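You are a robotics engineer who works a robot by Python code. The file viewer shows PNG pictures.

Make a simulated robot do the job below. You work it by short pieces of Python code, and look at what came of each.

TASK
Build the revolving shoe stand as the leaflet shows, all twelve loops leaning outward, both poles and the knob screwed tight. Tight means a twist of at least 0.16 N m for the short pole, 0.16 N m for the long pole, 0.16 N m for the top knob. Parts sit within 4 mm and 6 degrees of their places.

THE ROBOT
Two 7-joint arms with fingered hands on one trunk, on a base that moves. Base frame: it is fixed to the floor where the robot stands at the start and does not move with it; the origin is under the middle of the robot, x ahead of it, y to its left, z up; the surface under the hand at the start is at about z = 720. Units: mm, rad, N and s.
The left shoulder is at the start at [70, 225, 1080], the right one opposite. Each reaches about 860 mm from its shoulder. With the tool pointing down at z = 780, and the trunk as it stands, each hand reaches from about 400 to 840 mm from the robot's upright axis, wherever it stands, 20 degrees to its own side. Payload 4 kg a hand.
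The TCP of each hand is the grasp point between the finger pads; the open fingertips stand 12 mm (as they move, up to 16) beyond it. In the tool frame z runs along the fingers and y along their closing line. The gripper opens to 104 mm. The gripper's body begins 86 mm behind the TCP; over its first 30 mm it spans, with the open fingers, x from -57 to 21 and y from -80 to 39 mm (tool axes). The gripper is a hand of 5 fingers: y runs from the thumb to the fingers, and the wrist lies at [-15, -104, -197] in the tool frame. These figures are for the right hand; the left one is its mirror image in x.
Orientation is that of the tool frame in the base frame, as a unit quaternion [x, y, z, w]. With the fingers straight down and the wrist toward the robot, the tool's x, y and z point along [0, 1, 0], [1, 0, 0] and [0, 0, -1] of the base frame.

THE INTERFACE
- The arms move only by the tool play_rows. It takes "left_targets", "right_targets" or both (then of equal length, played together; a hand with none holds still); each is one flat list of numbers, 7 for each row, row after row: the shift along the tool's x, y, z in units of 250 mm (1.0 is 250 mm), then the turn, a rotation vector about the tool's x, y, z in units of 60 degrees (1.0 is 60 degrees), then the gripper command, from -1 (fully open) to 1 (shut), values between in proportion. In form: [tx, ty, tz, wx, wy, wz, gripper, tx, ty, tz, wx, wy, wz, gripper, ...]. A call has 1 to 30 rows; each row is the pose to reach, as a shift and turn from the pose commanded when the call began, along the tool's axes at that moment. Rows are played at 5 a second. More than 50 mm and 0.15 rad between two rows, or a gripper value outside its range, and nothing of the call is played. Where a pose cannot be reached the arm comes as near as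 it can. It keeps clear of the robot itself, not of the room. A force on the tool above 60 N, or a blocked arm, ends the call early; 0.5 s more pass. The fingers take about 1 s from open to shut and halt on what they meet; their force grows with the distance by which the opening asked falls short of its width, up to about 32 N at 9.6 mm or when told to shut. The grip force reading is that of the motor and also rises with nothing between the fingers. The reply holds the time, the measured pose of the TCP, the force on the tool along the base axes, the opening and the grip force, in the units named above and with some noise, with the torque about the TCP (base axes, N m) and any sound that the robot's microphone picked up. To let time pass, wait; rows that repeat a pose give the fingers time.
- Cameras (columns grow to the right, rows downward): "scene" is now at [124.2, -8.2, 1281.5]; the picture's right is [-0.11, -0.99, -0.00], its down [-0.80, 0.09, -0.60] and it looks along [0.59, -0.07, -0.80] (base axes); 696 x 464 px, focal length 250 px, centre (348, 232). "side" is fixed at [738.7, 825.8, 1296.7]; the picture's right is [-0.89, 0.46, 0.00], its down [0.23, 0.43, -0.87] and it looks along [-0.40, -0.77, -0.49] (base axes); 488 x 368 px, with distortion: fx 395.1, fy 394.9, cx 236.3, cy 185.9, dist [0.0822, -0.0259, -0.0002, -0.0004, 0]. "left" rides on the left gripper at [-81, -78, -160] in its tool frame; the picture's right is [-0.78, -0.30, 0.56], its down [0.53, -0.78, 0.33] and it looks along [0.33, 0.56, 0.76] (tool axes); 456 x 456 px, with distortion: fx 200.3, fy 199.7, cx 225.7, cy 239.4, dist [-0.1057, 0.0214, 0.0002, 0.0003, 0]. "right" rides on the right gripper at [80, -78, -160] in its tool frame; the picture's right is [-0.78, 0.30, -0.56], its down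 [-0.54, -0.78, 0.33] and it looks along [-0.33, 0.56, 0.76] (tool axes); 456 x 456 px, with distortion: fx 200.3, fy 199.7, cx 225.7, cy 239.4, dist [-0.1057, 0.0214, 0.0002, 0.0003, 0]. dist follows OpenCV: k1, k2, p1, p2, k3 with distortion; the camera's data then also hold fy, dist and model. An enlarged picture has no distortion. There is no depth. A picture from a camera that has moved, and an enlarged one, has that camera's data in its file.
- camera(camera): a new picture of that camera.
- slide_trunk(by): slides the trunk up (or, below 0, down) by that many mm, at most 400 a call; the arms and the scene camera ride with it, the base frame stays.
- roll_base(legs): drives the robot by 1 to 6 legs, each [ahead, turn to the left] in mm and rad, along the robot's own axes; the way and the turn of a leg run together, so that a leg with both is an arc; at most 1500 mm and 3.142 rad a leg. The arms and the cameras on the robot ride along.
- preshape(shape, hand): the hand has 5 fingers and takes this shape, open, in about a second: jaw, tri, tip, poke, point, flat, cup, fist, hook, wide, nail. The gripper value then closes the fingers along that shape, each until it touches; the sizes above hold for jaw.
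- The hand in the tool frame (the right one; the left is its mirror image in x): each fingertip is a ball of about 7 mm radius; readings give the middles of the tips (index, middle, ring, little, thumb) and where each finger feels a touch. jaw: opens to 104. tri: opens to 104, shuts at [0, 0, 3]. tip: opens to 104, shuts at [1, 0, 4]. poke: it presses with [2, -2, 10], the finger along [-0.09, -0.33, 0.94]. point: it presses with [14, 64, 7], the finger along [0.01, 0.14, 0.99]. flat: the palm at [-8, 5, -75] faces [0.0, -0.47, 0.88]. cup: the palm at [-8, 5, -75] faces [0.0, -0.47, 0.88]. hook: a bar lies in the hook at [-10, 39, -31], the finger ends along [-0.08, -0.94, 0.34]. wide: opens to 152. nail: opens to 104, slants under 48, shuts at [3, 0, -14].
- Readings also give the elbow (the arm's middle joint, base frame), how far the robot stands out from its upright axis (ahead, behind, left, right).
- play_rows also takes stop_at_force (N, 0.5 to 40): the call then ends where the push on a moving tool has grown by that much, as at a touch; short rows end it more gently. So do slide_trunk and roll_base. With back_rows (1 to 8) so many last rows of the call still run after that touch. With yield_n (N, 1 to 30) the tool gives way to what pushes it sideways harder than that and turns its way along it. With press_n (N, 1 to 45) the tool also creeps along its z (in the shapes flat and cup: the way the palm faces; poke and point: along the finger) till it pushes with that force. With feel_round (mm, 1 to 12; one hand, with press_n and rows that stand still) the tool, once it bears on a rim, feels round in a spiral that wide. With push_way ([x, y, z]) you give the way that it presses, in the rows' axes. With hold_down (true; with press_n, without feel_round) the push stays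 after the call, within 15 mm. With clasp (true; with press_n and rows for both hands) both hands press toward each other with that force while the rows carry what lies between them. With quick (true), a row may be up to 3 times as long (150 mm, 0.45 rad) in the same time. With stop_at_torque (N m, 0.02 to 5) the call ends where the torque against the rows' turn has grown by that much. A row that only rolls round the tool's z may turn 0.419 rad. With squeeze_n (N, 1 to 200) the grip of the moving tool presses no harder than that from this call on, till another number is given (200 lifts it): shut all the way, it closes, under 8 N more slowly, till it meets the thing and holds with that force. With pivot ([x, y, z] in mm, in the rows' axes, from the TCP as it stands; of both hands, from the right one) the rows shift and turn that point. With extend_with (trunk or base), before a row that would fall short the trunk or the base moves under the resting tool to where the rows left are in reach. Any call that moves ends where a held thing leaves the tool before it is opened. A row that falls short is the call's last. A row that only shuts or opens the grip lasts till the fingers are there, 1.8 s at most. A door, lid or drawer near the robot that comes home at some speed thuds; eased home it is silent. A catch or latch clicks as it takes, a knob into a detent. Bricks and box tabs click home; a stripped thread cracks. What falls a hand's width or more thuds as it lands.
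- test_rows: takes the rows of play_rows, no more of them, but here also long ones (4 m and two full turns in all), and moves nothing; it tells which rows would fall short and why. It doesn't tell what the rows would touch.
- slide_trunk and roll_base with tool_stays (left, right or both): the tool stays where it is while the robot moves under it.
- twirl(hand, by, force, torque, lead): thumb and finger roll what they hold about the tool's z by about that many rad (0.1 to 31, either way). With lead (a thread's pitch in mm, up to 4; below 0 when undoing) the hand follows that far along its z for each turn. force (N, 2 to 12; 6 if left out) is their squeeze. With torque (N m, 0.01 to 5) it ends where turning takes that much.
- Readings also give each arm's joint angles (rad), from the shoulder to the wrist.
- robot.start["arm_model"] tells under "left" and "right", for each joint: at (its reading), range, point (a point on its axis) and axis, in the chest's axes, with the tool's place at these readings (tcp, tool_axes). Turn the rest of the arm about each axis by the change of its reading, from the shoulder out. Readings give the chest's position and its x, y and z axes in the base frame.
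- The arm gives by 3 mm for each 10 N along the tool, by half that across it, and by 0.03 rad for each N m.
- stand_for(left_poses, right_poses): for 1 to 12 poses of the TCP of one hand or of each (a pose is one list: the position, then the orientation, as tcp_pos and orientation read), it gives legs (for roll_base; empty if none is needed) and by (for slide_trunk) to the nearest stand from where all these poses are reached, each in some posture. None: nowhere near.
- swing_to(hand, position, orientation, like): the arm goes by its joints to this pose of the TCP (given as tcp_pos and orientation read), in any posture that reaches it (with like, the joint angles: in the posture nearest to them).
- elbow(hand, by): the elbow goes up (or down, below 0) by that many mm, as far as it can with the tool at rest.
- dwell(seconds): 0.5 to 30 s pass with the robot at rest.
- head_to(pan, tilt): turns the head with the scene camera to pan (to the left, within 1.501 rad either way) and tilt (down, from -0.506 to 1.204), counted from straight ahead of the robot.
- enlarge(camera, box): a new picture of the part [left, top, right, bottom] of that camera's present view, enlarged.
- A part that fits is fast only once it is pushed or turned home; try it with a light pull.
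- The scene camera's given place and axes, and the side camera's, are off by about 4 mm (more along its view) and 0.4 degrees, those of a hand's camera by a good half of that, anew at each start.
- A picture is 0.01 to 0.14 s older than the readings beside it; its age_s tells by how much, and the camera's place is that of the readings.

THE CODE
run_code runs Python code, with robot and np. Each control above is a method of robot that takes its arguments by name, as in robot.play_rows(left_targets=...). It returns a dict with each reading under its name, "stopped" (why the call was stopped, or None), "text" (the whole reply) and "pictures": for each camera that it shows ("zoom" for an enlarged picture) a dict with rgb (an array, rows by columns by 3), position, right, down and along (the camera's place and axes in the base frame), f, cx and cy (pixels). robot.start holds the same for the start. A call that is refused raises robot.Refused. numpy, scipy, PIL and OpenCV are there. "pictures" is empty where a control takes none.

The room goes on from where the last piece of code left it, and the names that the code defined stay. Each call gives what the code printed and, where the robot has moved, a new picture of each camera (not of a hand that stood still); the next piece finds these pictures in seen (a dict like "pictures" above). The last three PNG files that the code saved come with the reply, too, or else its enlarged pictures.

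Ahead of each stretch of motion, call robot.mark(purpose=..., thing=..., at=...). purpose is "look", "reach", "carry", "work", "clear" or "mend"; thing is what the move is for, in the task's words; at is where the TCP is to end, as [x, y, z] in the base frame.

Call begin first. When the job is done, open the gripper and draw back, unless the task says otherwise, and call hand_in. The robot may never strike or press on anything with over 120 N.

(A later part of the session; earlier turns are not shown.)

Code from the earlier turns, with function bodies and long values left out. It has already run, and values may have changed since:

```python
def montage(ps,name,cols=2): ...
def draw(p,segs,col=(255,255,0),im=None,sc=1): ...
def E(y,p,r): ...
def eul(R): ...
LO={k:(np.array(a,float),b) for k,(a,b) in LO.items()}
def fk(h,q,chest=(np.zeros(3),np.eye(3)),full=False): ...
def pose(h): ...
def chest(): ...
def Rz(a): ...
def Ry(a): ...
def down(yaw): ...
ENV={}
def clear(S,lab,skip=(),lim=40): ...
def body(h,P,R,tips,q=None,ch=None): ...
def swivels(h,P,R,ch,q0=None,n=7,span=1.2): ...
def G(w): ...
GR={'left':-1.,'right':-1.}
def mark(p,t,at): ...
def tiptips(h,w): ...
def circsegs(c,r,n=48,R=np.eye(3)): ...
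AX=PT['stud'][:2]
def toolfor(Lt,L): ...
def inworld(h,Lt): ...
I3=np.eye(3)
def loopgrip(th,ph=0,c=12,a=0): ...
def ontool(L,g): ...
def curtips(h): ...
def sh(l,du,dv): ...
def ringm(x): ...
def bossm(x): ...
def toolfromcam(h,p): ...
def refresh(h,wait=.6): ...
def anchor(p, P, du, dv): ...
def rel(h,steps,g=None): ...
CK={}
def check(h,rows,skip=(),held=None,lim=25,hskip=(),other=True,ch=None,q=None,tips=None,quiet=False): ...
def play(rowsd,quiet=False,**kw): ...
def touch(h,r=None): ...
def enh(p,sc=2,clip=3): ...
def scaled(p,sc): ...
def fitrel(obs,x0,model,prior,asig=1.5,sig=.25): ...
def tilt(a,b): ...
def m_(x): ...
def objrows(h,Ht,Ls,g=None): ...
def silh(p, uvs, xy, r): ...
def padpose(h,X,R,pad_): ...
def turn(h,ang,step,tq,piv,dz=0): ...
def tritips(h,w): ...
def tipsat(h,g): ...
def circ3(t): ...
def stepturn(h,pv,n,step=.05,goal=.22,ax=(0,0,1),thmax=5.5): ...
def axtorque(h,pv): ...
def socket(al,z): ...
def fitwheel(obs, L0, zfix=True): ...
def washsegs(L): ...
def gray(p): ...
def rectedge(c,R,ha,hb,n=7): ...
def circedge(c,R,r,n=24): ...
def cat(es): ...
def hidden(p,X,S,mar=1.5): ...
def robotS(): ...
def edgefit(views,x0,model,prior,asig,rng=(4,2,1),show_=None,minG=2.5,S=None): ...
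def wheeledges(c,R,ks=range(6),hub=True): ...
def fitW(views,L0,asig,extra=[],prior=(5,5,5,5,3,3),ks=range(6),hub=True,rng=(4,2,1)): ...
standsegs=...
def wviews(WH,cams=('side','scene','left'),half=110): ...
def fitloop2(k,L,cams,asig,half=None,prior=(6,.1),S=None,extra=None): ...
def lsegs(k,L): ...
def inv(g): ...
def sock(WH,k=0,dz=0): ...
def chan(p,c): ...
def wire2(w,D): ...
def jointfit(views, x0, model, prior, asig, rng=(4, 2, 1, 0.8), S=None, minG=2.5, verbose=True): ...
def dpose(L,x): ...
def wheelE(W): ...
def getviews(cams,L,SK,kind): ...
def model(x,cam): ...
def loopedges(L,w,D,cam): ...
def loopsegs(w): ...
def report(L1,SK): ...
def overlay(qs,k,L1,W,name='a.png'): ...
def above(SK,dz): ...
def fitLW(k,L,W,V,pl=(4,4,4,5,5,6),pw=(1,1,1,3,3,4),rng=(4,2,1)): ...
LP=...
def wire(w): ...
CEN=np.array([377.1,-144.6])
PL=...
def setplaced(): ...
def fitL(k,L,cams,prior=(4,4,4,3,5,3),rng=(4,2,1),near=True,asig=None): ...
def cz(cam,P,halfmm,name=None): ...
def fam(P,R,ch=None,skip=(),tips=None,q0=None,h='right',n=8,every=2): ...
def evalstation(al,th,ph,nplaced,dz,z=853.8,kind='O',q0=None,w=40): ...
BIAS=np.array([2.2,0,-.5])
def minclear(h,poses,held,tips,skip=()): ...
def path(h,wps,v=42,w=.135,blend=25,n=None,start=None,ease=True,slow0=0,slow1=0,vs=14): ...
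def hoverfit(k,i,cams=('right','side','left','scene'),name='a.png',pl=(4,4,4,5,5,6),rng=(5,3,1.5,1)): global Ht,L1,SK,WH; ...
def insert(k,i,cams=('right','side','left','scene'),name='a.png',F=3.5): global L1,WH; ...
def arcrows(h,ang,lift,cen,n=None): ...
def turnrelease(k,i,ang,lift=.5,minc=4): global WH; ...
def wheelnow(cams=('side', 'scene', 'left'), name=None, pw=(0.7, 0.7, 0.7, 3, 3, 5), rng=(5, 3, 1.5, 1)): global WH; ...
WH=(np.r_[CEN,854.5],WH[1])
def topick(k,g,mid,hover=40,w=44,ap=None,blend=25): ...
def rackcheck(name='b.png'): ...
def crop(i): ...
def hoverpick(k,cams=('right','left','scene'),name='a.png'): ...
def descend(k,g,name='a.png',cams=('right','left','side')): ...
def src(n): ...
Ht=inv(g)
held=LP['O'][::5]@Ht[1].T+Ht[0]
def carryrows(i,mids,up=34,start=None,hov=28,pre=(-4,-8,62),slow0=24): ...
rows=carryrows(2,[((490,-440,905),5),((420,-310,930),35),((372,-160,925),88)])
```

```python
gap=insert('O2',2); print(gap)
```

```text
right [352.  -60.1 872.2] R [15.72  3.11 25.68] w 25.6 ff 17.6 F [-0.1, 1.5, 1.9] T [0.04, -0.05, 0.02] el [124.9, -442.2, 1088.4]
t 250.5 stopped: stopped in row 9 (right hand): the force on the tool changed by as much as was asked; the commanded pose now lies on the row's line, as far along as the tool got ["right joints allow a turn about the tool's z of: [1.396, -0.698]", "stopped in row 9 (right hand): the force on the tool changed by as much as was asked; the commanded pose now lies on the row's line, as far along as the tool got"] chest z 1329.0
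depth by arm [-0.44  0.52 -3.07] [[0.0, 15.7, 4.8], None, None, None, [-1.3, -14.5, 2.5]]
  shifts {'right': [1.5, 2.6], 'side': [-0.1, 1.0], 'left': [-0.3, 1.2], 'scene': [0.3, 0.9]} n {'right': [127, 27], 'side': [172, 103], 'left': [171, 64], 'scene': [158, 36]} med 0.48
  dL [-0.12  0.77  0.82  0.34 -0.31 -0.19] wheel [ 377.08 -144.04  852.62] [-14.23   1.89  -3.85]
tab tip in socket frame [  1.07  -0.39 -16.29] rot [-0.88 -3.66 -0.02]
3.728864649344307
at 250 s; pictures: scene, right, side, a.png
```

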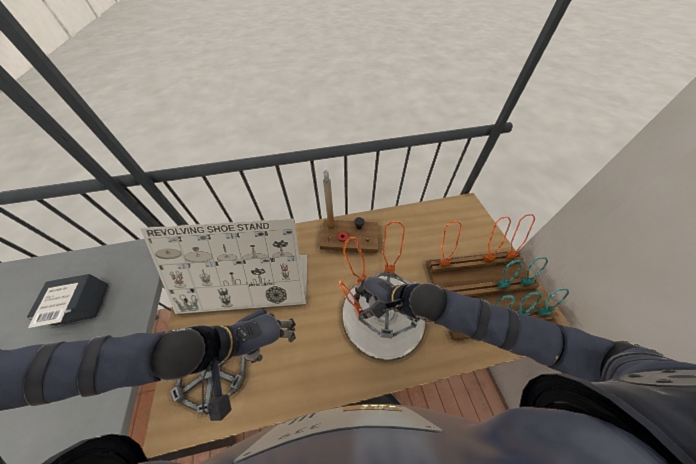

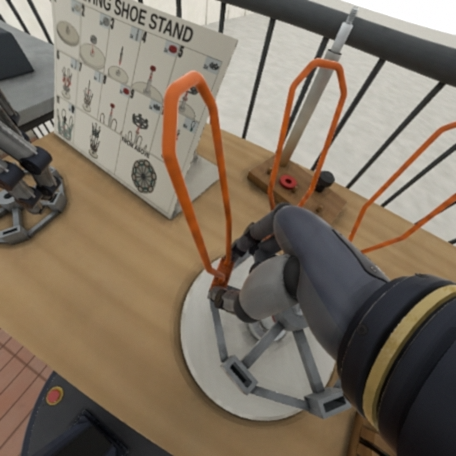

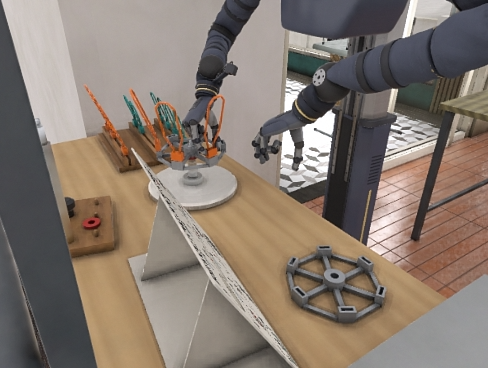

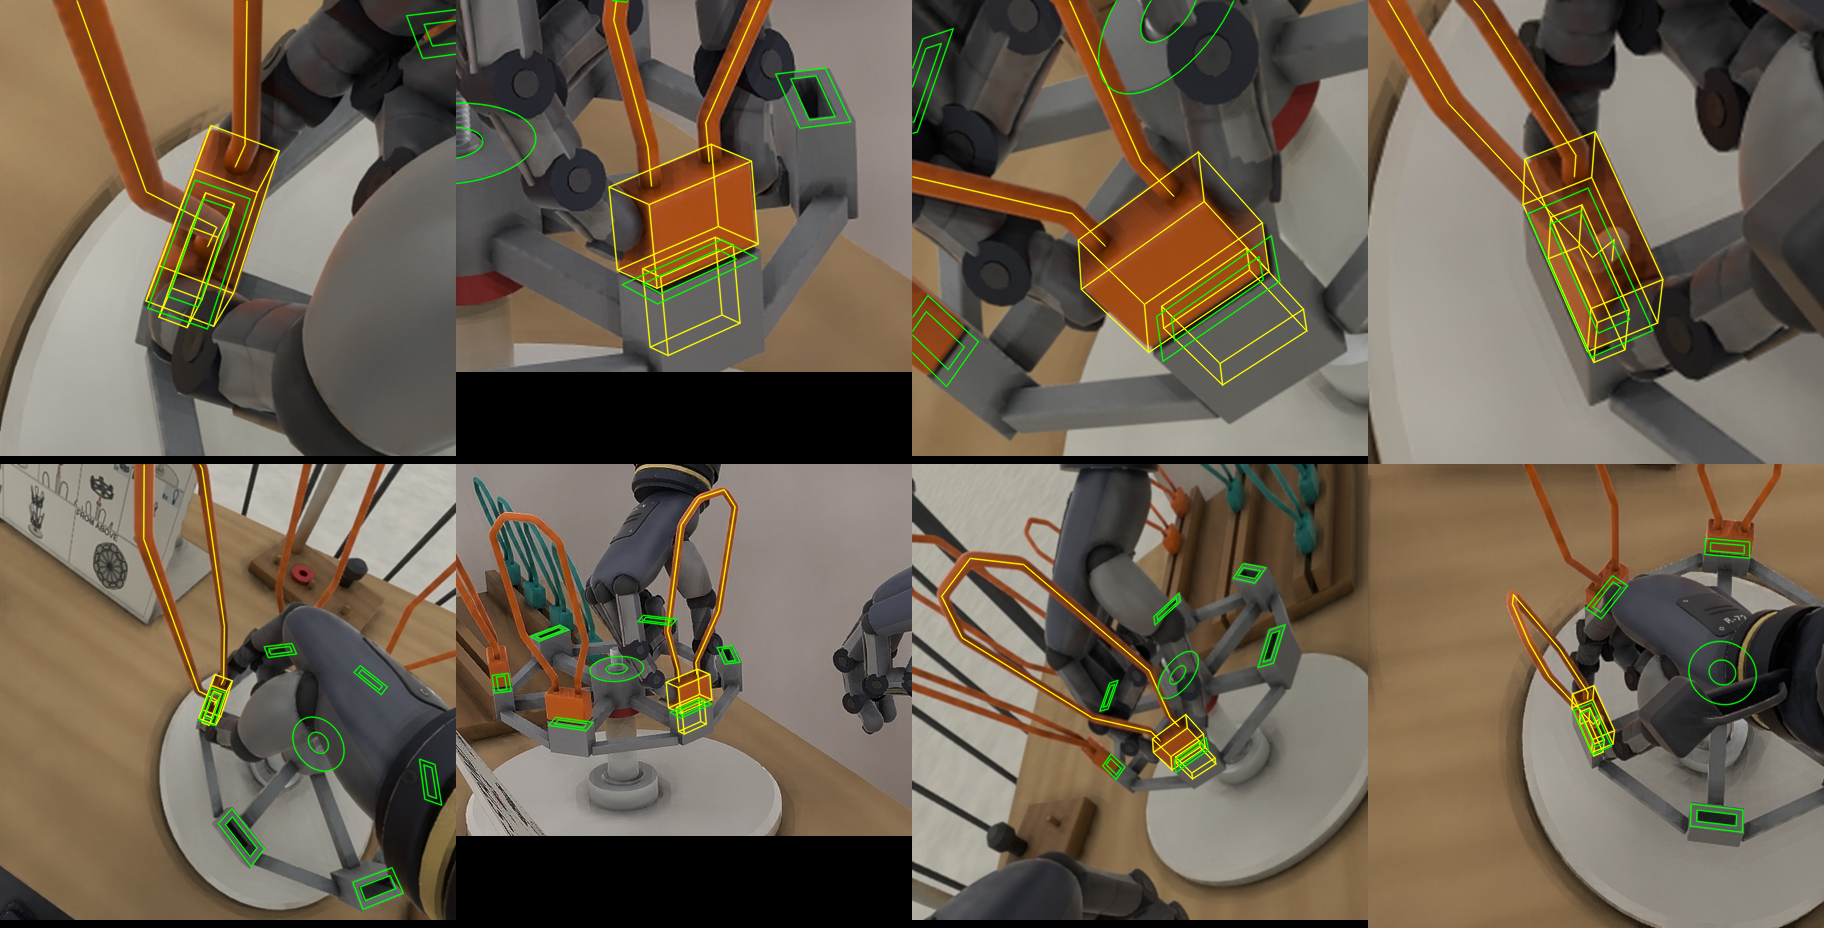

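```python
ok=turnrelease('O2',2,-59,lift=2.0); print(ok)
if ok:
    WH=(np.r_[CEN,854.5],tilt(0,2.5)@Rz(eul(WH[1])[0])); wheelnow(name='a.png'); WH=(np.r_[CEN,854.5],WH[1]); setplaced()
```

```text
right 10 rows; ik err 0.3 joint margin 0.42 j 4 q [-0.02  0.28 -0.72  1.98 -0.4  -1.36  1.71] elbow [  78.64 -302.56 1008.17] 
   {}
  at end {'pO6': (20.9, 'f0')}
right [436.2 -81.3 873.4] R [-43.15   3.15  25.41] w 25.8 ff 17.8 F [-0.4, -0.5, -0.1] T [0.01, -0.02, 0.0] el [82.4, -302.7, 1004.3]
t 252.9 stopped: None ["right joints allow a turn about the tool's z of: [0.873, -6.283]"] chest z 1329.0
open 43.7 [-0.1, 0.3, -0.8] [-0.019, 0.278, -0.721, 1.977, -0.398, -1.365, 1.698] [82.4, -302.7, 1004.3]
True
  shifts {'side': [-1.2, 0.1], 'scene': [2.6, 0.2], 'left': [-0.3, -0.7]} n {'side': [54, 54, 69, 117], 'scene': [0, 122, 72, 51], 'left': [56, 54, 46, 69]} med 0.33
wheel [ 377.37 -147.3   854.42] [-72.48   1.38  -1.6 ] gap,lean {'O5': [0.7, 1.5], 'O6': [0.5, 0.2], 'O2': [0.5, 1.5]}
at 254 s; pictures: scene, right, side, a.png
```

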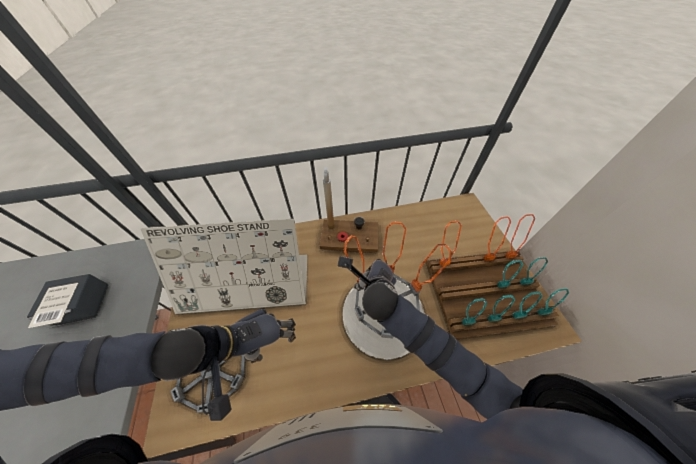

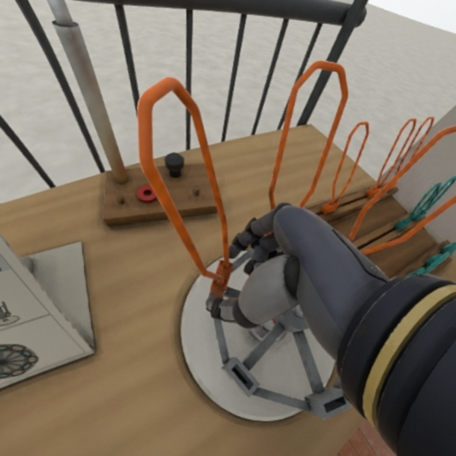

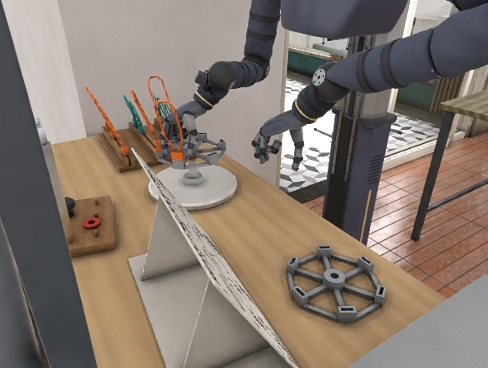

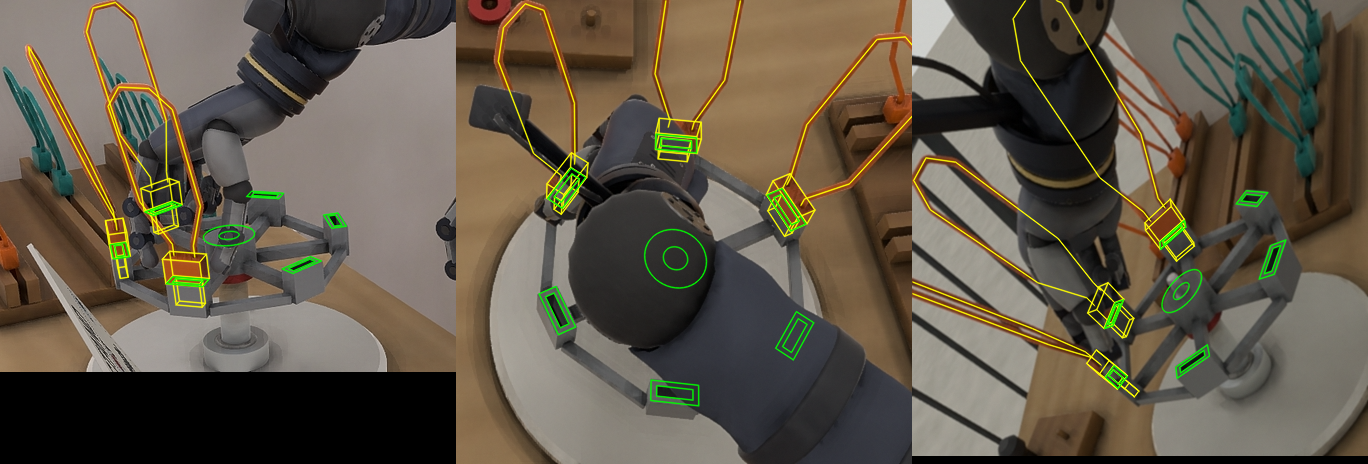

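```python
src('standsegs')
p=cz('side',[377,-144,770],150); p2=cz('scene',[377,-144,770],150)
sg=circsegs([AX[0],AX[1],740],130) if False else None
try:
    sg=standsegs()
except Exception as e: print(e)
for k in ('O3','O4'):
  for th in (10,12,15,18,22):
    for c in (13,15):
        gg=loopgrip(th,0,c); P,R=ontool(LO[k],gg); print(k,th,c,clear(*body('right',P,R,tiptips('right',43)),skip=(),lim=14))
for n in (3,4,5):
    for th in (12,16):
        for al in (100,108,116): print(n,th,al,evalstation(al,th,0,n,249))
```

```text
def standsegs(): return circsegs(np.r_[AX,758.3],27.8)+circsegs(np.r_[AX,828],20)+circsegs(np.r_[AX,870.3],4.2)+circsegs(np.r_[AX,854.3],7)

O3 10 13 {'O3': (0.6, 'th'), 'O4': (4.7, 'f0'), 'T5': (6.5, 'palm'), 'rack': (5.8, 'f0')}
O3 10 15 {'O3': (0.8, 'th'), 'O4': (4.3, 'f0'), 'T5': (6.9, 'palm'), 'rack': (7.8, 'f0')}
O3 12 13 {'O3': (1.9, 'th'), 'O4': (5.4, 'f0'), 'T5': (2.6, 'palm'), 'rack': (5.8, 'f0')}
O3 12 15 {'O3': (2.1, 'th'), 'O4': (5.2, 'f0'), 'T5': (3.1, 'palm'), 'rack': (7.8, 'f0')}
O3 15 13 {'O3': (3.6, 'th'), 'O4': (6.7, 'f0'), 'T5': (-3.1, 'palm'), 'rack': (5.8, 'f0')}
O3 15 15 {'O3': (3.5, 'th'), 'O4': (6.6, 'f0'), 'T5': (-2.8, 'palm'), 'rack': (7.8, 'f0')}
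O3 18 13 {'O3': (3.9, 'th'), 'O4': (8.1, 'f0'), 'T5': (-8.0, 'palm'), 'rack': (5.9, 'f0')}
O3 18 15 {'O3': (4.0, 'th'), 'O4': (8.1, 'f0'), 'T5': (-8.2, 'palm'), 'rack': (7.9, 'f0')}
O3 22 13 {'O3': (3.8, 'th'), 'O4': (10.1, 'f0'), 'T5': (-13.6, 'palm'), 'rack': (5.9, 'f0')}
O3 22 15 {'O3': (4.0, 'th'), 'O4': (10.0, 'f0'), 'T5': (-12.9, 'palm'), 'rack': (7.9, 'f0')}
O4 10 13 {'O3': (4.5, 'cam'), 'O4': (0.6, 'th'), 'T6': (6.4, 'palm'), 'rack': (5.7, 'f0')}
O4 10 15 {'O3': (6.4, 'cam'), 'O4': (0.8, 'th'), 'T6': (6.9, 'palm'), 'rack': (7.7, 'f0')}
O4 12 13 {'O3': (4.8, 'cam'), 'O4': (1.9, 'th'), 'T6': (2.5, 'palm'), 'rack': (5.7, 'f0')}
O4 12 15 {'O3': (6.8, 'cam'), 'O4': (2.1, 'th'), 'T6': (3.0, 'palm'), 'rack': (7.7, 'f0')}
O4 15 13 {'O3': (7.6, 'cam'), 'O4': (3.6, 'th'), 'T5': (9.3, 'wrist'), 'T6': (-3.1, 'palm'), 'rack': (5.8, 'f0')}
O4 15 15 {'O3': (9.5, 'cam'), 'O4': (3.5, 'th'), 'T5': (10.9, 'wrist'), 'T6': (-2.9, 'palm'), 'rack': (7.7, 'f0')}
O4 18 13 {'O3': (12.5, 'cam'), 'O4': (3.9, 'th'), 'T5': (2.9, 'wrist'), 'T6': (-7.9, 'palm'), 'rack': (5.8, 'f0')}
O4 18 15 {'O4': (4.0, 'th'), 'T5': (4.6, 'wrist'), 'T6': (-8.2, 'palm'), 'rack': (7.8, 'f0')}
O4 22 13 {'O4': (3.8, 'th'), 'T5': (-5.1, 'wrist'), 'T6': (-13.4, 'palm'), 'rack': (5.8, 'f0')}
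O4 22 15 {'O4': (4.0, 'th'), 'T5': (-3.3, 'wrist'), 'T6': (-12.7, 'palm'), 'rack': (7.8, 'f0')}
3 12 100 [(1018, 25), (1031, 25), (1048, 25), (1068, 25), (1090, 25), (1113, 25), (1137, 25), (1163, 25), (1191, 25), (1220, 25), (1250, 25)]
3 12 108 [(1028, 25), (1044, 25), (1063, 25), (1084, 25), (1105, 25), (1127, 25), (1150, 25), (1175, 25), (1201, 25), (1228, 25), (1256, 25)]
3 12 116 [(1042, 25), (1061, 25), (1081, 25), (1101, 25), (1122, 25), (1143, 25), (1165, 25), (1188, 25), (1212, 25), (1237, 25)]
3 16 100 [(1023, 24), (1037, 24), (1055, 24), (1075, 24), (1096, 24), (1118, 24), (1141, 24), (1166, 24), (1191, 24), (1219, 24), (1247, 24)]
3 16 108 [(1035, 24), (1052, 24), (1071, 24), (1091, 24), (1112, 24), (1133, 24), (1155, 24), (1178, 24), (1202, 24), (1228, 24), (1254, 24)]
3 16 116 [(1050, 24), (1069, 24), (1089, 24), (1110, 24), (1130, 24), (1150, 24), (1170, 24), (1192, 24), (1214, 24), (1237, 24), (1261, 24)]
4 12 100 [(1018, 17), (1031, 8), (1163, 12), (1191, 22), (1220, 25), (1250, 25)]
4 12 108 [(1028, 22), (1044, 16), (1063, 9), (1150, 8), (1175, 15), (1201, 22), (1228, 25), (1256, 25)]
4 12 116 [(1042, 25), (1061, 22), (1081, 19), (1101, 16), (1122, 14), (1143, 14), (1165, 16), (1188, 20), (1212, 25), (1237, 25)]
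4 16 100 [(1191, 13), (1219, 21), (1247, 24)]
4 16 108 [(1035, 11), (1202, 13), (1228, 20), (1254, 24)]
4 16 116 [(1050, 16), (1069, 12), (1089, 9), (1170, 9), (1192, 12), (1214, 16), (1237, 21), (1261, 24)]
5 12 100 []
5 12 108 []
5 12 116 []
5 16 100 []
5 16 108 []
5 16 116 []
at 254 s; pictures: 756_zoom.png, 758_zoom.png
```

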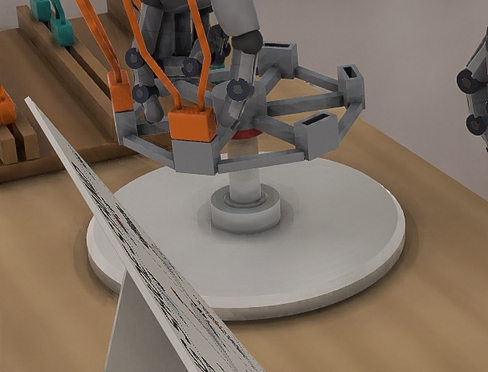

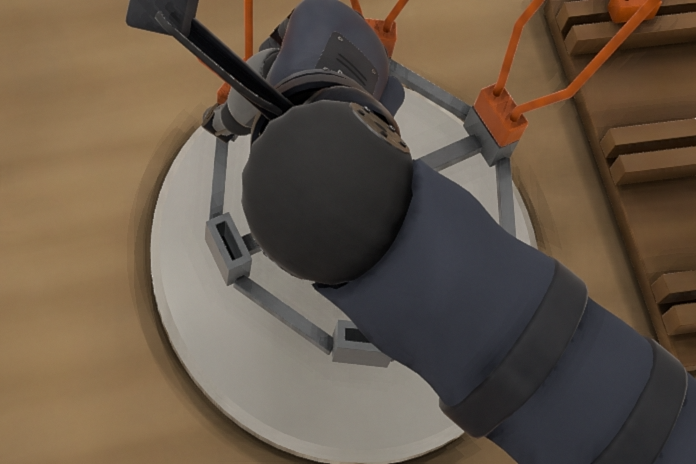

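```python
p=cz('side',[377,-144,780],60); p3=cz('left',[377,-144,780],60)
montage([draw(p,standsegs()),draw(p3,standsegs())],'a.png')
g=loopgrip(12,0,14)
P,R=pose('right')
for mid in ([(P-R[:,2]*45,R),((372,-135,975),R),((345,-260,1050),down(-65)@Ry(18)),((440,-470,1010),down(-90)@Ry(12))],
            [(P-R[:,2]*45,R),((372,-135,975),R),((380,-250,1065),down(-65)@Ry(18)),((450,-470,1010),down(-90)@Ry(12))],
            [(P-R[:,2]*45,R),((360,-150,965),down(-55)@Ry(22)),((310,-260,975),down(-75)@Ry(18)),((420,-470,985),down(-90)@Ry(12))]):
    rows,Pg,Rg=topick('O3',g,mid); check('right',rows)
```

```text
right 20 rows; ik err 48.8 joint margin 0.02 j 4 q [ 0.26  0.32  0.25  1.24 -0.35 -1.25  1.38] elbow [ 167.45 -332.84 1032.61] 
   {'pO6': (17.6, 'f0', 0.0), 'pO2': (10.5, 'f0', 0.0), 'T5': (3.8, 'f3', 19.0), 'O3': (10.7, 'th', 19.0), 'O4': (15.6, 'f0', 19.0)}
right 20 rows; ik err 25.1 joint margin 0.02 j 4 q [ 0.28  0.24  0.37  1.24 -0.45 -1.21  1.29] elbow [ 176.7  -309.45 1028.2 ] 
   {'pO6': (17.6, 'f0', 0.0), 'pO2': (10.4, 'f0', 0.0), 'pO5': (23.5, 'th', 8.5), 'T5': (3.8, 'f3', 19.0), 'O3': (10.7, 'th', 19.0), 'O4': (15.6, 'f0', 19.0)}
right 19 rows; ik err 16.1 joint margin 0.02 j 4 q [ 0.24  0.53 -0.06  1.24 -0.12 -1.3   1.61] elbow [ 155.2  -390.48 1056.5 ] 
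   {'pO6': (17.7, 'f0', 0.0), 'pO2': (10.8, 'f0', 0.0), 'T5': (3.8, 'f3', 18.0), 'O3': (10.7, 'th', 18.0), 'O4': (15.6, 'f0', 18.0)}
at 254 s; pictures: a.png
```

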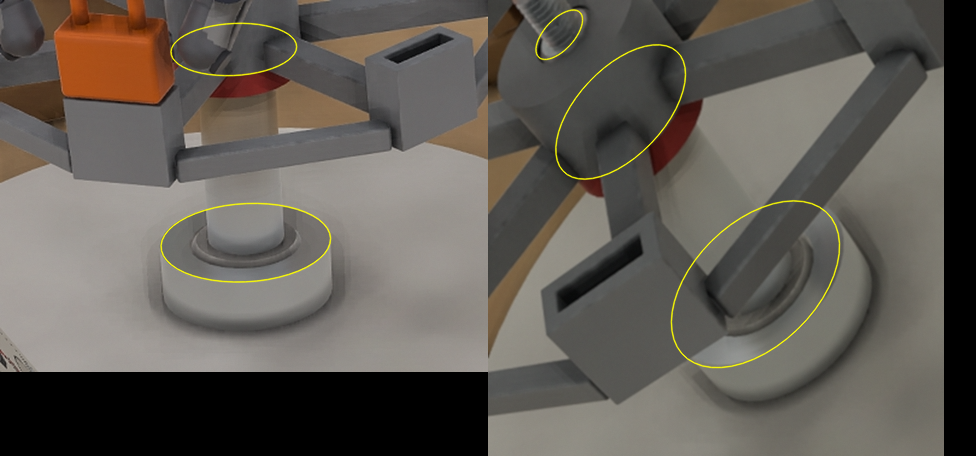

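```python
import time
t0=time.time()
for mid in ([(P-R[:,2]*45,R),((400,-125,985),R),((425,-175,1050),down(-55)@Ry(15)),((455,-320,1050),down(-75)@Ry(12)),((475,-490,975),down(-90)@Ry(12))],
            [(P-R[:,2]*45,R),((405,-120,990),down(-47)@Ry(20)),((420,-180,1045),down(-55)@Ry(12)),((440,-330,1050),down(-75)@Ry(12)),((475,-500,965),down(-90)@Ry(12))],
            [(P-R[:,2]*45,R),((385,-140,950),down(-55)@Ry(18)),((330,-240,950),down(-65)@Ry(8)),((340,-340,960),down(-80)@Ry(8)),((450,-500,955),down(-90)@Ry(12))],
            ):
    rows,Pg,Rg=topick('O3',g,mid); check('right',rows)
print(time.time()-t0)
```

```text
right 19 rows; ik err 0.5 joint margin 0.02 j 6 q [ 0.29  0.23  0.38  1.24 -0.45 -1.21  1.29] elbow [ 177.71 -307.19 1027.93] 
   {'pO6': (17.7, 'f0', 0.0), 'pO2': (10.9, 'f0', 0.0), 'pO5': (19.9, 'th', 8.0), 'T5': (3.8, 'f3', 18.0), 'O3': (10.7, 'th', 18.0), 'O4': (15.6, 'f0', 18.0)}
right 19 rows; ik err 0.2 joint margin 0.02 j 6 q [ 0.29  0.22  0.39  1.24 -0.47 -1.2   1.27] elbow [ 179.19 -304.01 1027.61] 
   {'pO6': (17.6, 'f0', 0.0), 'pO2': (10.8, 'f0', 0.0), 'pO5': (16.8, 'f0', 6.5), 'T5': (3.8, 'f3', 18.0), 'O3': (10.7, 'th', 18.0), 'O4': (15.6, 'f0', 18.0)}
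right 19 rows; ik err 0.2 joint margin 0.02 j 6 q [ 0.23  0.51 -0.03  1.24 -0.14 -1.3   1.59] elbow [ 155.64 -385.45 1053.63] 
   {'pO6': (17.6, 'f0', 0.0), 'pO2': (10.4, 'f0', 0.0), 'pO5': (21.7, 'f0', 4.5), 'T5': (3.8, 'f3', 18.0), 'O3': (10.7, 'th', 18.0), 'O4': (15.6, 'f0', 18.0)}
1.9989311695098877
at 254 s; pictures: none, as the robot has not moved
```

```python
fam(P,R,n=8,every=1)
def chk(rows,q,**kw):
    ok=check('right',rows,q=q,quiet=True,**kw); c=CK['right']
    return c['q'],dict(err=round(c['err'],1),mg=round(c['mg'],2),near={k:v for k,v in c['best'].items() if v[0]<15},el=np.round(fk('right',c['q'],kw.get('ch') or chest(),True)[2][3]))
sw=swivels('right',P,R,chest(),n=8)
mid=[(P-R[:,2]*45,R),((400,-125,985),R),((425,-175,1050),down(-55)@Ry(15)),((455,-320,1050),down(-75)@Ry(12)),((475,-490,975),down(-90)@Ry(12))]
mid2=[(P-R[:,2]*45,R),((385,-140,950),down(-55)@Ry(18)),((330,-240,950),down(-65)@Ry(8)),((340,-340,960),down(-80)@Ry(8)),((450,-500,955),down(-90)@Ry(12))]
for q,e,er,pts in sw:
    if pts[3][2]<1000: continue
    for m in (mid,mid2):
        rows,Pg,Rg=topick('O3',g,m); print(round(pts[3][2]),chk(rows,q)[1])
```

```text
el [  46. -260. 1001.] q [-0.12  0.14 -0.57  1.98 -0.46 -1.29  1.53] mg 0.54 j 4 {}
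   el [  19. -212. 1003.] q [-0.21 -0.01 -0.44  1.98 -0.52 -1.2   1.36] mg 0.39 j 2 {}
   el [  79. -302. 1008.] q [-0.02  0.28 -0.72  1.97 -0.39 -1.36  1.7 ] mg 0.54 j 4 {}
   el [   0. -160. 1012.] q [-0.27 -0.18 -0.32  1.98 -0.56 -1.1   1.18] mg 0.22 j 2 {}
   el [ 115. -336. 1021.] q [ 0.11  0.39 -0.88  1.98 -0.32 -1.42  1.86] mg 0.54 j 4 {}
   el [  -9. -108. 1030.] q [-0.32 -0.35 -0.2   1.97 -0.58 -1.    1.  ] mg 0.05 j 2 {}
   el [ 152. -361. 1040.] q [ 0.24  0.48 -1.05  1.98 -0.24 -1.47  2.02] mg 0.54 j 4 {}
   el [ 188. -378. 1062.] q [ 0.4   0.54 -1.23  1.97 -0.16 -1.5   2.17] mg 0.51 j 6 {}
   el [ 224. -387. 1086.] q [ 0.55  0.58 -1.41  1.97 -0.08 -1.52  2.32] mg 0.49 j 6 {}
   el [ 257. -390. 1113.] q [ 0.72  0.58 -1.6   1.97 -0.   -1.52  2.46] mg 0.48 j 6 {}
   el [ 289. -385. 1142.] q [ 0.88  0.57 -1.79  1.97  0.08 -1.52  2.61] mg 0.39 j 7 {}
   el [ 319. -374. 1172.] q [ 1.04  0.52 -1.97  1.98  0.16 -1.5   2.76] mg 0.24 j 7 {}
   el [ 347. -354. 1205.] q [ 1.18  0.45 -2.15  1.98  0.24 -1.47  2.91] mg 0.09 j 7 {}
1001 {'err': np.float64(0.2), 'mg': np.float64(0.02), 'near': {'pO2': (10.9, 'f0', 0.0), 'T5': (3.8, 'f3', 18.0), 'O3': (10.7, 'th', 18.0)}, 'el': array([ 178., -307., 1028.])}
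1001 {'err': np.float64(0.1), 'mg': np.float64(0.09), 'near': {'pO2': (10.4, 'f0', 0.0), 'T5': (3.8, 'f3', 18.0), 'O3': (10.7, 'th', 18.0)}, 'el': array([ 161., -354., 1039.])}
1003 {'err': np.float64(0.2), 'mg': np.float64(0.02), 'near': {'pO2': (10.9, 'f0', 0.0), 'T5': (3.8, 'f3', 18.0), 'O3': (10.7, 'th', 18.0)}, 'el': array([ 178., -307., 1028.])}
1003 {'err': np.float64(0.1), 'mg': np.float64(0.09), 'near': {'pO2': (10.4, 'f0', 0.0), 'T5': (3.8, 'f3', 18.0), 'O3': (10.7, 'th', 18.0)}, 'el': array([ 172., -322., 1030.])}
1008 {'err': np.float64(0.5), 'mg': np.float64(0.02), 'near': {'pO2': (10.9, 'f0', 0.0), 'T5': (3.8, 'f3', 18.0), 'O3': (10.7, 'th', 18.0)}, 'el': array([ 178., -307., 1028.])}
1008 {'err': np.float64(0.2), 'mg': np.float64(0.02), 'near': {'pO2': (10.4, 'f0', 0.0), 'T5': (3.8, 'f3', 18.0), 'O3': (10.7, 'th', 18.0)}, 'el': array([ 156., -385., 1054.])}
1012 {'err': np.float64(0.1), 'mg': np.float64(0.11), 'near': {'pO2': (10.9, 'f0', 0.0), 'T5': (3.8, 'f3', 18.0), 'O3': (10.7, 'th', 18.0)}, 'el': array([ 191., -282., 1027.])}
1012 {'err': np.float64(0.1), 'mg': np.float64(0.09), 'near': {'pO2': (10.4, 'f0', 0.0), 'T5': (3.8, 'f3', 18.0), 'O3': (10.7, 'th', 18.0)}, 'el': array([ 185., -293., 1027.])}
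1021 {'err': np.float64(4.9), 'mg': np.float64(0.02), 'near': {'pO2': (10.9, 'f0', 0.0), 'T5': (3.8, 'f3', 18.0), 'O3': (10.7, 'th', 18.0)}, 'el': array([ 178., -307., 1028.])}
1021 {'err': np.float64(0.6), 'mg': np.float64(0.02), 'near': {'pO2': (10.4, 'f0', 0.0), 'T5': (3.8, 'f3', 18.0), 'O3': (10.7, 'th', 18.0)}, 'el': array([ 156., -385., 1054.])}
1030 {'err': np.float64(0.2), 'mg': np.float64(0.02), 'near': {'pO2': (10.9, 'f0', 0.0), 'T5': (3.8, 'f3', 18.0), 'O3': (10.7, 'th', 18.0)}, 'el': array([ 202., -265., 1029.])}
1030 {'err': np.float64(0.2), 'mg': np.float64(0.02), 'near': {'pO2': (10.4, 'f0', 0.0), 'T5': (3.8, 'f3', 18.0), 'O3': (10.7, 'th', 18.0)}, 'el': array([ 195., -275., 1028.])}
1034 {'err': np.float64(0.2), 'mg': np.float64(0.02), 'near': {'pO2': (10.9, 'f0', 0.0), 'T5': (3.8, 'f3', 18.0), 'O3': (10.7, 'th', 18.0)}, 'el': array([ 202., -265., 1029.])}
1034 {'err': np.float64(0.2), 'mg': np.float64(0.02), 'near': {'pO2': (10.4, 'f0', 0.0), 'T5': (3.8, 'f3', 18.0), 'O3': (10.7, 'th', 18.0)}, 'el': array([ 195., -275., 1028.])}
1034 {'err': np.float64(0.2), 'mg': np.float64(0.02), 'near': {'pO2': (10.9, 'f0', 0.0), 'T5': (3.8, 'f3', 18.0), 'O3': (10.7, 'th', 18.0)}, 'el': array([ 202., -265., 1029.])}
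1034 {'err': np.float64(0.2), 'mg': np.float64(0.02), 'near': {'pO2': (10.4, 'f0', 0.0), 'T5': (3.8, 'f3', 18.0), 'O3': (10.7, 'th', 18.0)}, 'el': array([ 195., -275., 1028.])}
1034 {'err': np.float64(0.2), 'mg': np.float64(0.02), 'near': {'pO2': (10.9, 'f0', 0.0), 'T5': (3.8, 'f3', 18.0), 'O3': (10.7, 'th', 18.0)}, 'el': array([ 202., -265., 1029.])}
1034 {'err': np.float64(0.2), 'mg': np.float64(0.02), 'near': {'pO2': (10.4, 'f0', 0.0), 'T5': (3.8, 'f3', 18.0), 'O3': (10.7, 'th', 18.0)}, 'el': array([ 195., -275., 1028.])}
1034 {'err': np.float64(0.2), 'mg': np.float64(0.02), 'near': {'pO2': (10.9, 'f0', 0.0), 'T5': (3.8, 'f3', 18.0), 'O3': (10.7, 'th', 18.0)}, 'el': array([ 202., -265., 1029.])}
1034 {'err': np.float64(0.2), 'mg': np.float64(0.02), 'near': {'pO2': (10.4, 'f0', 0.0), 'T5': (3.8, 'f3', 18.0), 'O3': (10.7, 'th', 18.0)}, 'el': array([ 195., -275., 1028.])}
1040 {'err': np.float64(34.7), 'mg': np.float64(0.02), 'near': {'pO2': (10.9, 'f0', 0.0), 'T5': (3.8, 'f3', 18.0), 'O3': (10.7, 'th', 18.0)}, 'el': array([ 178., -307., 1028.])}
1040 {'err': np.float64(2.3), 'mg': np.float64(0.02), 'near': {'pO2': (10.4, 'f0', 0.0), 'T5': (3.8, 'f3', 18.0), 'O3': (10.7, 'th', 18.0)}, 'el': array([ 156., -385., 1054.])}
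1062 {'err': np.float64(9.4), 'mg': np.float64(0.02), 'near': {'pO2': (10.9, 'f0', 0.0), 'T5': (3.8, 'f3', 18.0), 'O3': (10.7, 'th', 18.0)}, 'el': array([ 222., -491., 1207.])}
1062 {'err': np.float64(7.5), 'mg': np.float64(0.02), 'near': {'pO2': (10.4, 'f0', 0.0), 'T5': (3.8, 'f3', 18.0), 'O3': (10.7, 'th', 18.0)}, 'el': array([ 156., -385., 1054.])}
1086 {'err': np.float64(2.8), 'mg': np.float64(0.02), 'near': {'pO2': (10.9, 'f0', 0.0), 'T5': (3.8, 'f3', 18.0), 'O3': (10.7, 'th', 18.0)}, 'el': array([ 222., -491., 1207.])}
1086 {'err': np.float64(12.0), 'mg': np.float64(0.02), 'near': {'pO2': (10.4, 'f0', 0.0), 'T5': (3.8, 'f3', 18.0), 'O3': (10.7, 'th', 18.0)}, 'el': array([ 227., -491., 1213.])}
1113 {'err': np.float64(0.8), 'mg': np.float64(0.02), 'near': {'pO2': (10.9, 'f0', 0.0), 'T5': (3.8, 'f3', 18.0), 'O3': (10.7, 'th', 18.0)}, 'el': array([ 222., -491., 1207.])}
1113 {'err': np.float64(4.1), 'mg': np.float64(0.02), 'near': {'pO2': (10.4, 'f0', 0.0), 'T5': (3.8, 'f3', 18.0), 'O3': (10.7, 'th', 18.0)}, 'el': array([ 228., -491., 1214.])}
1142 {'err': np.float64(0.2), 'mg': np.float64(0.02), 'near': {'pO2': (10.9, 'f0', 0.0), 'T5': (3.8, 'f3', 18.0), 'O3': (10.7, 'th', 18.0)}, 'el': array([ 222., -491., 1207.])}
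1142 {'err': np.float64(0.9), 'mg': np.float64(0.02), 'near': {'pO2': (10.4, 'f0', 0.0), 'T5': (3.8, 'f3', 18.0), 'O3': (10.7, 'th', 18.0)}, 'el': array([ 228., -491., 1215.])}
1172 {'err': np.float64(0.1), 'mg': np.float64(0.1), 'near': {'pO2': (10.9, 'f0', 0.0), 'T5': (3.8, 'f3', 18.0), 'O3': (10.7, 'th', 18.0)}, 'el': array([ 239., -489., 1226.])}
1172 {'err': np.float64(0.3), 'mg': np.float64(0.05), 'near': {'pO2': (10.4, 'f0', 0.0), 'T5': (3.8, 'f3', 18.0), 'O3': (10.7, 'th', 18.0)}, 'el': array([ 238., -489., 1225.])}
1205 {'err': np.float64(0.1), 'mg': np.float64(0.1), 'near': {'pO2': (10.9, 'f0', 0.0), 'T5': (3.8, 'f3', 18.0), 'O3': (10.7, 'th', 18.0)}, 'el': array([ 259., -483., 1247.])}
1205 {'err': np.float64(0.3), 'mg': np.float64(0.02), 'near': {'pO2': (10.4, 'f0', 0.0), 'T5': (3.8, 'f3', 18.0), 'O3': (10.7, 'th', 18.0)}, 'el': array([ 258., -483., 1246.])}
at 254 s; pictures: none, as the robot has not moved
```

```python
def simrows(start,wps,g0,**kw):
    old=GR['right']; GR['right']=g0; rows=path('right',wps,start=start,**kw); GR['right']=old; return rows
def overcrown(P,R,k,g,zc=1050):
    Pg,Rg=ontool(LO[k],g); ap=-Rg[:,2]
    return [(P-R[:,2]*45,R),((400,-125,zc-65),R),((428,-175,zc),down(-55)@Ry(15)),((455,-300,zc),down(-75)@Ry(12)),(Pg+ap*170,Rg),(Pg+ap*40,Rg)]
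def carrymids(k,zc=1052):
    L=LO[k]; return [((L[0][0]-10,L[0][1]+5,930),2),((465,-330,zc),25),((415,-170,zc),75),((368,-85,zc-70),100)]
def simulate(dz,q0,P,R,seq,verbose=True):
    global WH,PL
    sv=(dict(ENV),WH,dict(PL)); ch=(np.array([0.5,0,1080.+dz]),I3); q=q0; out=[]
    try:
        for k,i,g,ang in seq:
            Pg,Rg=ontool(LO[k],g); rows=simrows((P,R),overcrown(P,R,k,g)+[(Pg,Rg)],G(43)); q,d=chk(rows,q,ch=ch,tips=tiptips('right',43)); out.append(('to '+k,d))
            ENV.pop(k); H=inv(g); SK=sock(WH,i); L0=LO[k]; hd=LP[k[0]][::5]@H[1].T+H[0]
            W=[(L0[0]+L0[1][:,2]*34,L0[1])]+[(np.array(p,float),E(y,0,0)) for p,y in carrymids(k)]+[(SK[0]+[-2,-5,62],SK[1]),(SK[0]+[0,0,28],SK[1]),SK]
            rows=simrows((Pg,Rg),[toolfor(H,L) for L in W],1,blend=22); q,d=chk(rows,q,ch=ch,tips=tiptips('right',26),held=hd,hskip=('rack','wh')); out.append(('carry '+k,d))
            P,R=rows[-1][:2]
            if ang:
                c=np.r_[CEN,P[2]]; rows=[(c+Rz(ang*t)@(P-c),Rz(ang*t)@R,1) for t in np.linspace(.1,1,10)]
                dd={}
                for t,r_ in zip(np.linspace(.1,1,10),rows):
                    W0=WH; WH=(WH[0],Rz(ang*t)@WH[1]); setplaced(); WH=W0; q,d=chk([r_],q,ch=ch,tips=tiptips('right',26))
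                    dd['mg']=min(dd.get('mg',9),d['mg']); dd['el']=d['el']
                    for n_,v_ in d['near'].items(): dd[n_]=min(dd.get(n_,(99,)),v_[:2])
                out.append(('turn',dd)); WH=(WH[0],Rz(ang)@WH[1]); P,R=rows[-1][:2]
            PL[k]=i; setplaced()
    finally:
        ENV.clear(); ENV.update(sv[0]); WH=sv[1]; PL=sv[2]
    for n_,d in out: print('  ',n_,str(d).replace('np.float64','').replace('array',''))
seq=[('O3',3,loopgrip(12,0,14),-57),('O4',4,loopgrip(12,0,14),-60),('O1',5,loopgrip(25,10,13),0)]
for dz in (249,290):
    ch=(np.array([0.5,0,1080.+dz]),I3)
    sw=swivels('right',P,R,ch,n=9)
    for tgt in (-160,-110):
        q,e,er,pts=min(sw,key=lambda o:abs(o[3][3][2]-(1080+dz+tgt))); print('dz',dz,'elbow',pts[3],q)
        simulate(dz,q,P,R,seq)
```

```text
dz 249 elbow [ 320.28 -373.69 1171.85] [ 1.04  0.52 -1.97  1.98  0.16 -1.5   2.76]
   to O3 {'err': (0.2), 'mg': (0.1), 'near': {'pO2': (11.0, 'f0', 0.0), 'T5': (2.8, 'palm', 19.0), 'O3': (2.0, 'th', 19.0), 'O4': (5.3, 'f0', 19.0), 'rack': (6.8, 'f0', 19.0)}, 'el': ([ 255., -466., 1198.])}
   carry O3 {'err': (2.3), 'mg': (0.02), 'near': {'O4': (7.3, 'f0', 0.0), 'T5': (6.4, 'f3', 0.0), 'pO5*': (14.3, 'held', 11.5), 'wh': (7.5, 'th', 23.0)}, 'el': ([ 289., -431., 1191.])}
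   turn {'mg': (0.36), 'el': ([ 294., -363., 1129.]), 'wh': (7.5, 'th')}
   to O4 {'err': (0.4), 'mg': (0.02), 'near': {'pO3': (6.6, 'th', 0.0), 'T6': (2.7, 'palm', 21.0), 'O4': (2.0, 'th', 21.0), 'rack': (6.7, 'f0', 21.0)}, 'el': ([ 241., -465., 1178.])}
   carry O4 {'err': (2.1), 'mg': (0.02), 'near': {'T6': (6.0, 'f3', 0.0), 'pO6*': (14.9, 'held', 13.5), 'wh': (7.5, 'th', 25.0)}, 'el': ([ 254., -449., 1169.])}
   turn {'mg': (0.32), 'el': ([ 260., -362., 1096.]), 'wh': (7.5, 'th'), 'pO5': (10.0, 'arm'), 'pO6': (3.3, 'arm')}
   to O1 {'err': (2.2), 'mg': (0.02), 'near': {'pO6': (12.6, 'arm', 0.0), 'pO4': (6.5, 'th', 0.0), 'pO2': (-12.7, 'arm', 15.5), 'O1': (2.6, 'th', 17.0), 'rack': (1.9, 'f0', 17.0)}, 'el': ([ 233., -464., 1169.])}
   carry O1 {'err': (0.2), 'mg': (0.09), 'near': {'pO2': (-19.5, 'arm', 1.0), 'pO2*': (14.9, 'held', 9.0), 'wh': (3.9, 'f0', 21.0), 'pO6': (8.4, 'arm', 21.0)}, 'el': ([ 241., -463., 1176.])}
dz 249 elbow [ 358.82 -342.91 1218.65] [ 1.24  0.41 -2.22  1.98  0.27 -1.45  2.98]
   to O3 {'err': (0.2), 'mg': (0.02), 'near': {'pO2': (11.0, 'f0', 0.0), 'T5': (2.8, 'palm', 19.0), 'O3': (2.0, 'th', 19.0), 'O4': (5.3, 'f0', 19.0), 'rack': (6.8, 'f0', 19.0)}, 'el': ([ 283., -455., 1223.])}
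   carry O3 {'err': (2.4), 'mg': (0.02), 'near': {'O4': (7.3, 'f0', 0.0), 'T5': (6.4, 'f3', 0.0), 'pO5*': (14.3, 'held', 11.5), 'wh': (7.5, 'th', 23.0)}, 'el': ([ 334., -401., 1235.])}
   turn {'mg': (0.31), 'el': ([ 335., -350., 1176.]), 'wh': (7.5, 'th')}
   to O4 {'err': (0.3), 'mg': (0.08), 'near': {'pO3': (6.6, 'th', 0.0), 'T6': (2.7, 'palm', 21.0), 'O4': (2.0, 'th', 21.0), 'rack': (6.7, 'f0', 21.0)}, 'el': ([ 250., -464., 1188.])}
   carry O4 {'err': (2.2), 'mg': (0.02), 'near': {'T6': (6.0, 'f3', 0.0), 'pO6*': (14.9, 'held', 13.5), 'wh': (7.5, 'th', 25.0)}, 'el': ([ 275., -442., 1187.])}
   turn {'mg': (0.33), 'el': ([ 282., -362., 1116.]), 'wh': (7.5, 'th')}
   to O1 {'err': (1.0), 'mg': (0.02), 'near': {'pO4': (6.5, 'th', 0.0), 'pO2': (-12.7, 'arm', 15.5), 'O1': (2.6, 'th', 17.0), 'rack': (1.9, 'f0', 17.0)}, 'el': ([ 233., -464., 1169.])}
   carry O1 {'err': (0.2), 'mg': (0.09), 'near': {'pO2': (-19.5, 'arm', 1.0), 'pO2*': (14.9, 'held', 9.0), 'wh': (3.9, 'f0', 21.0), 'pO6': (8.4, 'arm', 21.0)}, 'el': ([ 241., -463., 1176.])}
dz 290 elbow [ 317.63 -361.25 1198.08] [ 0.99  0.48 -2.03  1.85  0.11 -1.43  2.81]
   to O3 {'err': (0.3), 'mg': (0.17), 'near': {'pO2': (11.0, 'f0', 0.0), 'T5': (2.8, 'palm', 19.0), 'O3': (2.0, 'th', 19.0), 'O4': (5.3, 'f0', 19.0), 'rack': (6.8, 'f0', 19.0)}, 'el': ([ 267., -438., 1211.])}
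   carry O3 {'err': (0.3), 'mg': (0.07), 'near': {'O4': (7.3, 'f0', 0.0), 'T5': (6.4, 'f3', 0.0), 'pO5*': (14.3, 'held', 11.5), 'wh': (7.5, 'th', 23.0)}, 'el': ([ 295., -416., 1221.])}
   turn {'mg': (0.46), 'el': ([ 292., -355., 1161.]), 'wh': (7.5, 'th')}
   to O4 {'err': (0.1), 'mg': (0.05), 'near': {'pO3': (6.6, 'th', 0.0), 'T6': (2.7, 'palm', 21.0), 'O4': (2.0, 'th', 21.0), 'rack': (6.7, 'f0', 21.0)}, 'el': ([ 255., -419., 1177.])}
   carry O4 {'err': (0.3), 'mg': (0.07), 'near': {'T6': (6.0, 'f3', 0.0), 'pO6*': (14.9, 'held', 13.5), 'wh': (7.5, 'th', 25.0)}, 'el': ([ 236., -441., 1183.])}
   turn {'mg': (0.42), 'el': ([ 231., -354., 1112.]), 'wh': (7.5, 'th'), 'pO5': (12.0, 'arm'), 'pO6': (11.9, 'arm')}
   to O1 {'err': (4.3), 'mg': (0.02), 'near': {'pO4': (6.5, 'th', 0.0), 'pO2': (-12.7, 'arm', 15.5), 'O1': (2.6, 'th', 17.0), 'rack': (1.9, 'f0', 17.0)}, 'el': ([ 208., -441., 1161.])}
   carry O1 {'err': (0.2), 'mg': (0.14), 'near': {'pO2': (-19.5, 'arm', 1.0), 'pO2*': (14.9, 'held', 9.0), 'wh': (3.9, 'f0', 21.0), 'pO6': (7.5, 'arm', 21.0)}, 'el': ([ 211., -453., 1177.])}
dz 290 elbow [ 348.18 -337.16 1230.27] [ 1.14  0.39 -2.22  1.85  0.2  -1.4   2.98]
   to O3 {'err': (0.2), 'mg': (0.02), 'near': {'pO2': (11.0, 'f0', 0.0), 'T5': (2.8, 'palm', 19.0), 'O3': (2.0, 'th', 19.0), 'O4': (5.3, 'f0', 19.0), 'rack': (6.8, 'f0', 19.0)}, 'el': ([ 286., -429., 1225.])}
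   carry O3 {'err': (0.3), 'mg': (0.07), 'near': {'O4': (7.3, 'f0', 0.0), 'T5': (6.4, 'f3', 0.0), 'pO5*': (14.3, 'held', 11.5), 'wh': (7.5, 'th', 23.0)}, 'el': ([ 331., -390., 1251.])}
   turn {'mg': (0.3), 'el': ([ 325., -343., 1195.]), 'wh': (7.5, 'th')}
   to O4 {'err': (0.1), 'mg': (0.13), 'near': {'pO3': (6.6, 'th', 0.0), 'T6': (2.7, 'palm', 21.0), 'O4': (2.0, 'th', 21.0), 'rack': (6.7, 'f0', 21.0)}, 'el': ([ 265., -419., 1186.])}
   carry O4 {'err': (0.3), 'mg': (0.07), 'near': {'T6': (6.0, 'f3', 0.0), 'pO6*': (14.9, 'held', 13.5), 'wh': (7.5, 'th', 25.0)}, 'el': ([ 276., -430., 1211.])}
   turn {'mg': (0.42), 'el': ([ 273., -355., 1143.]), 'wh': (7.5, 'th')}
   to O1 {'err': (0.3), 'mg': (0.02), 'near': {'pO4': (6.5, 'th', 0.0), 'pO2': (-12.7, 'arm', 15.5), 'O1': (2.6, 'th', 17.0), 'rack': (1.9, 'f0', 17.0)}, 'el': ([ 211., -442., 1164.])}
   carry O1 {'err': (0.2), 'mg': (0.14), 'near': {'pO2': (-19.5, 'arm', 1.0), 'pO2*': (14.9, 'held', 9.0), 'wh': (3.9, 'f0', 21.0), 'pO6': (8.1, 'arm', 21.0)}, 'el': ([ 214., -453., 1179.])}
at 254 s; pictures: none, as the robot has not moved
```

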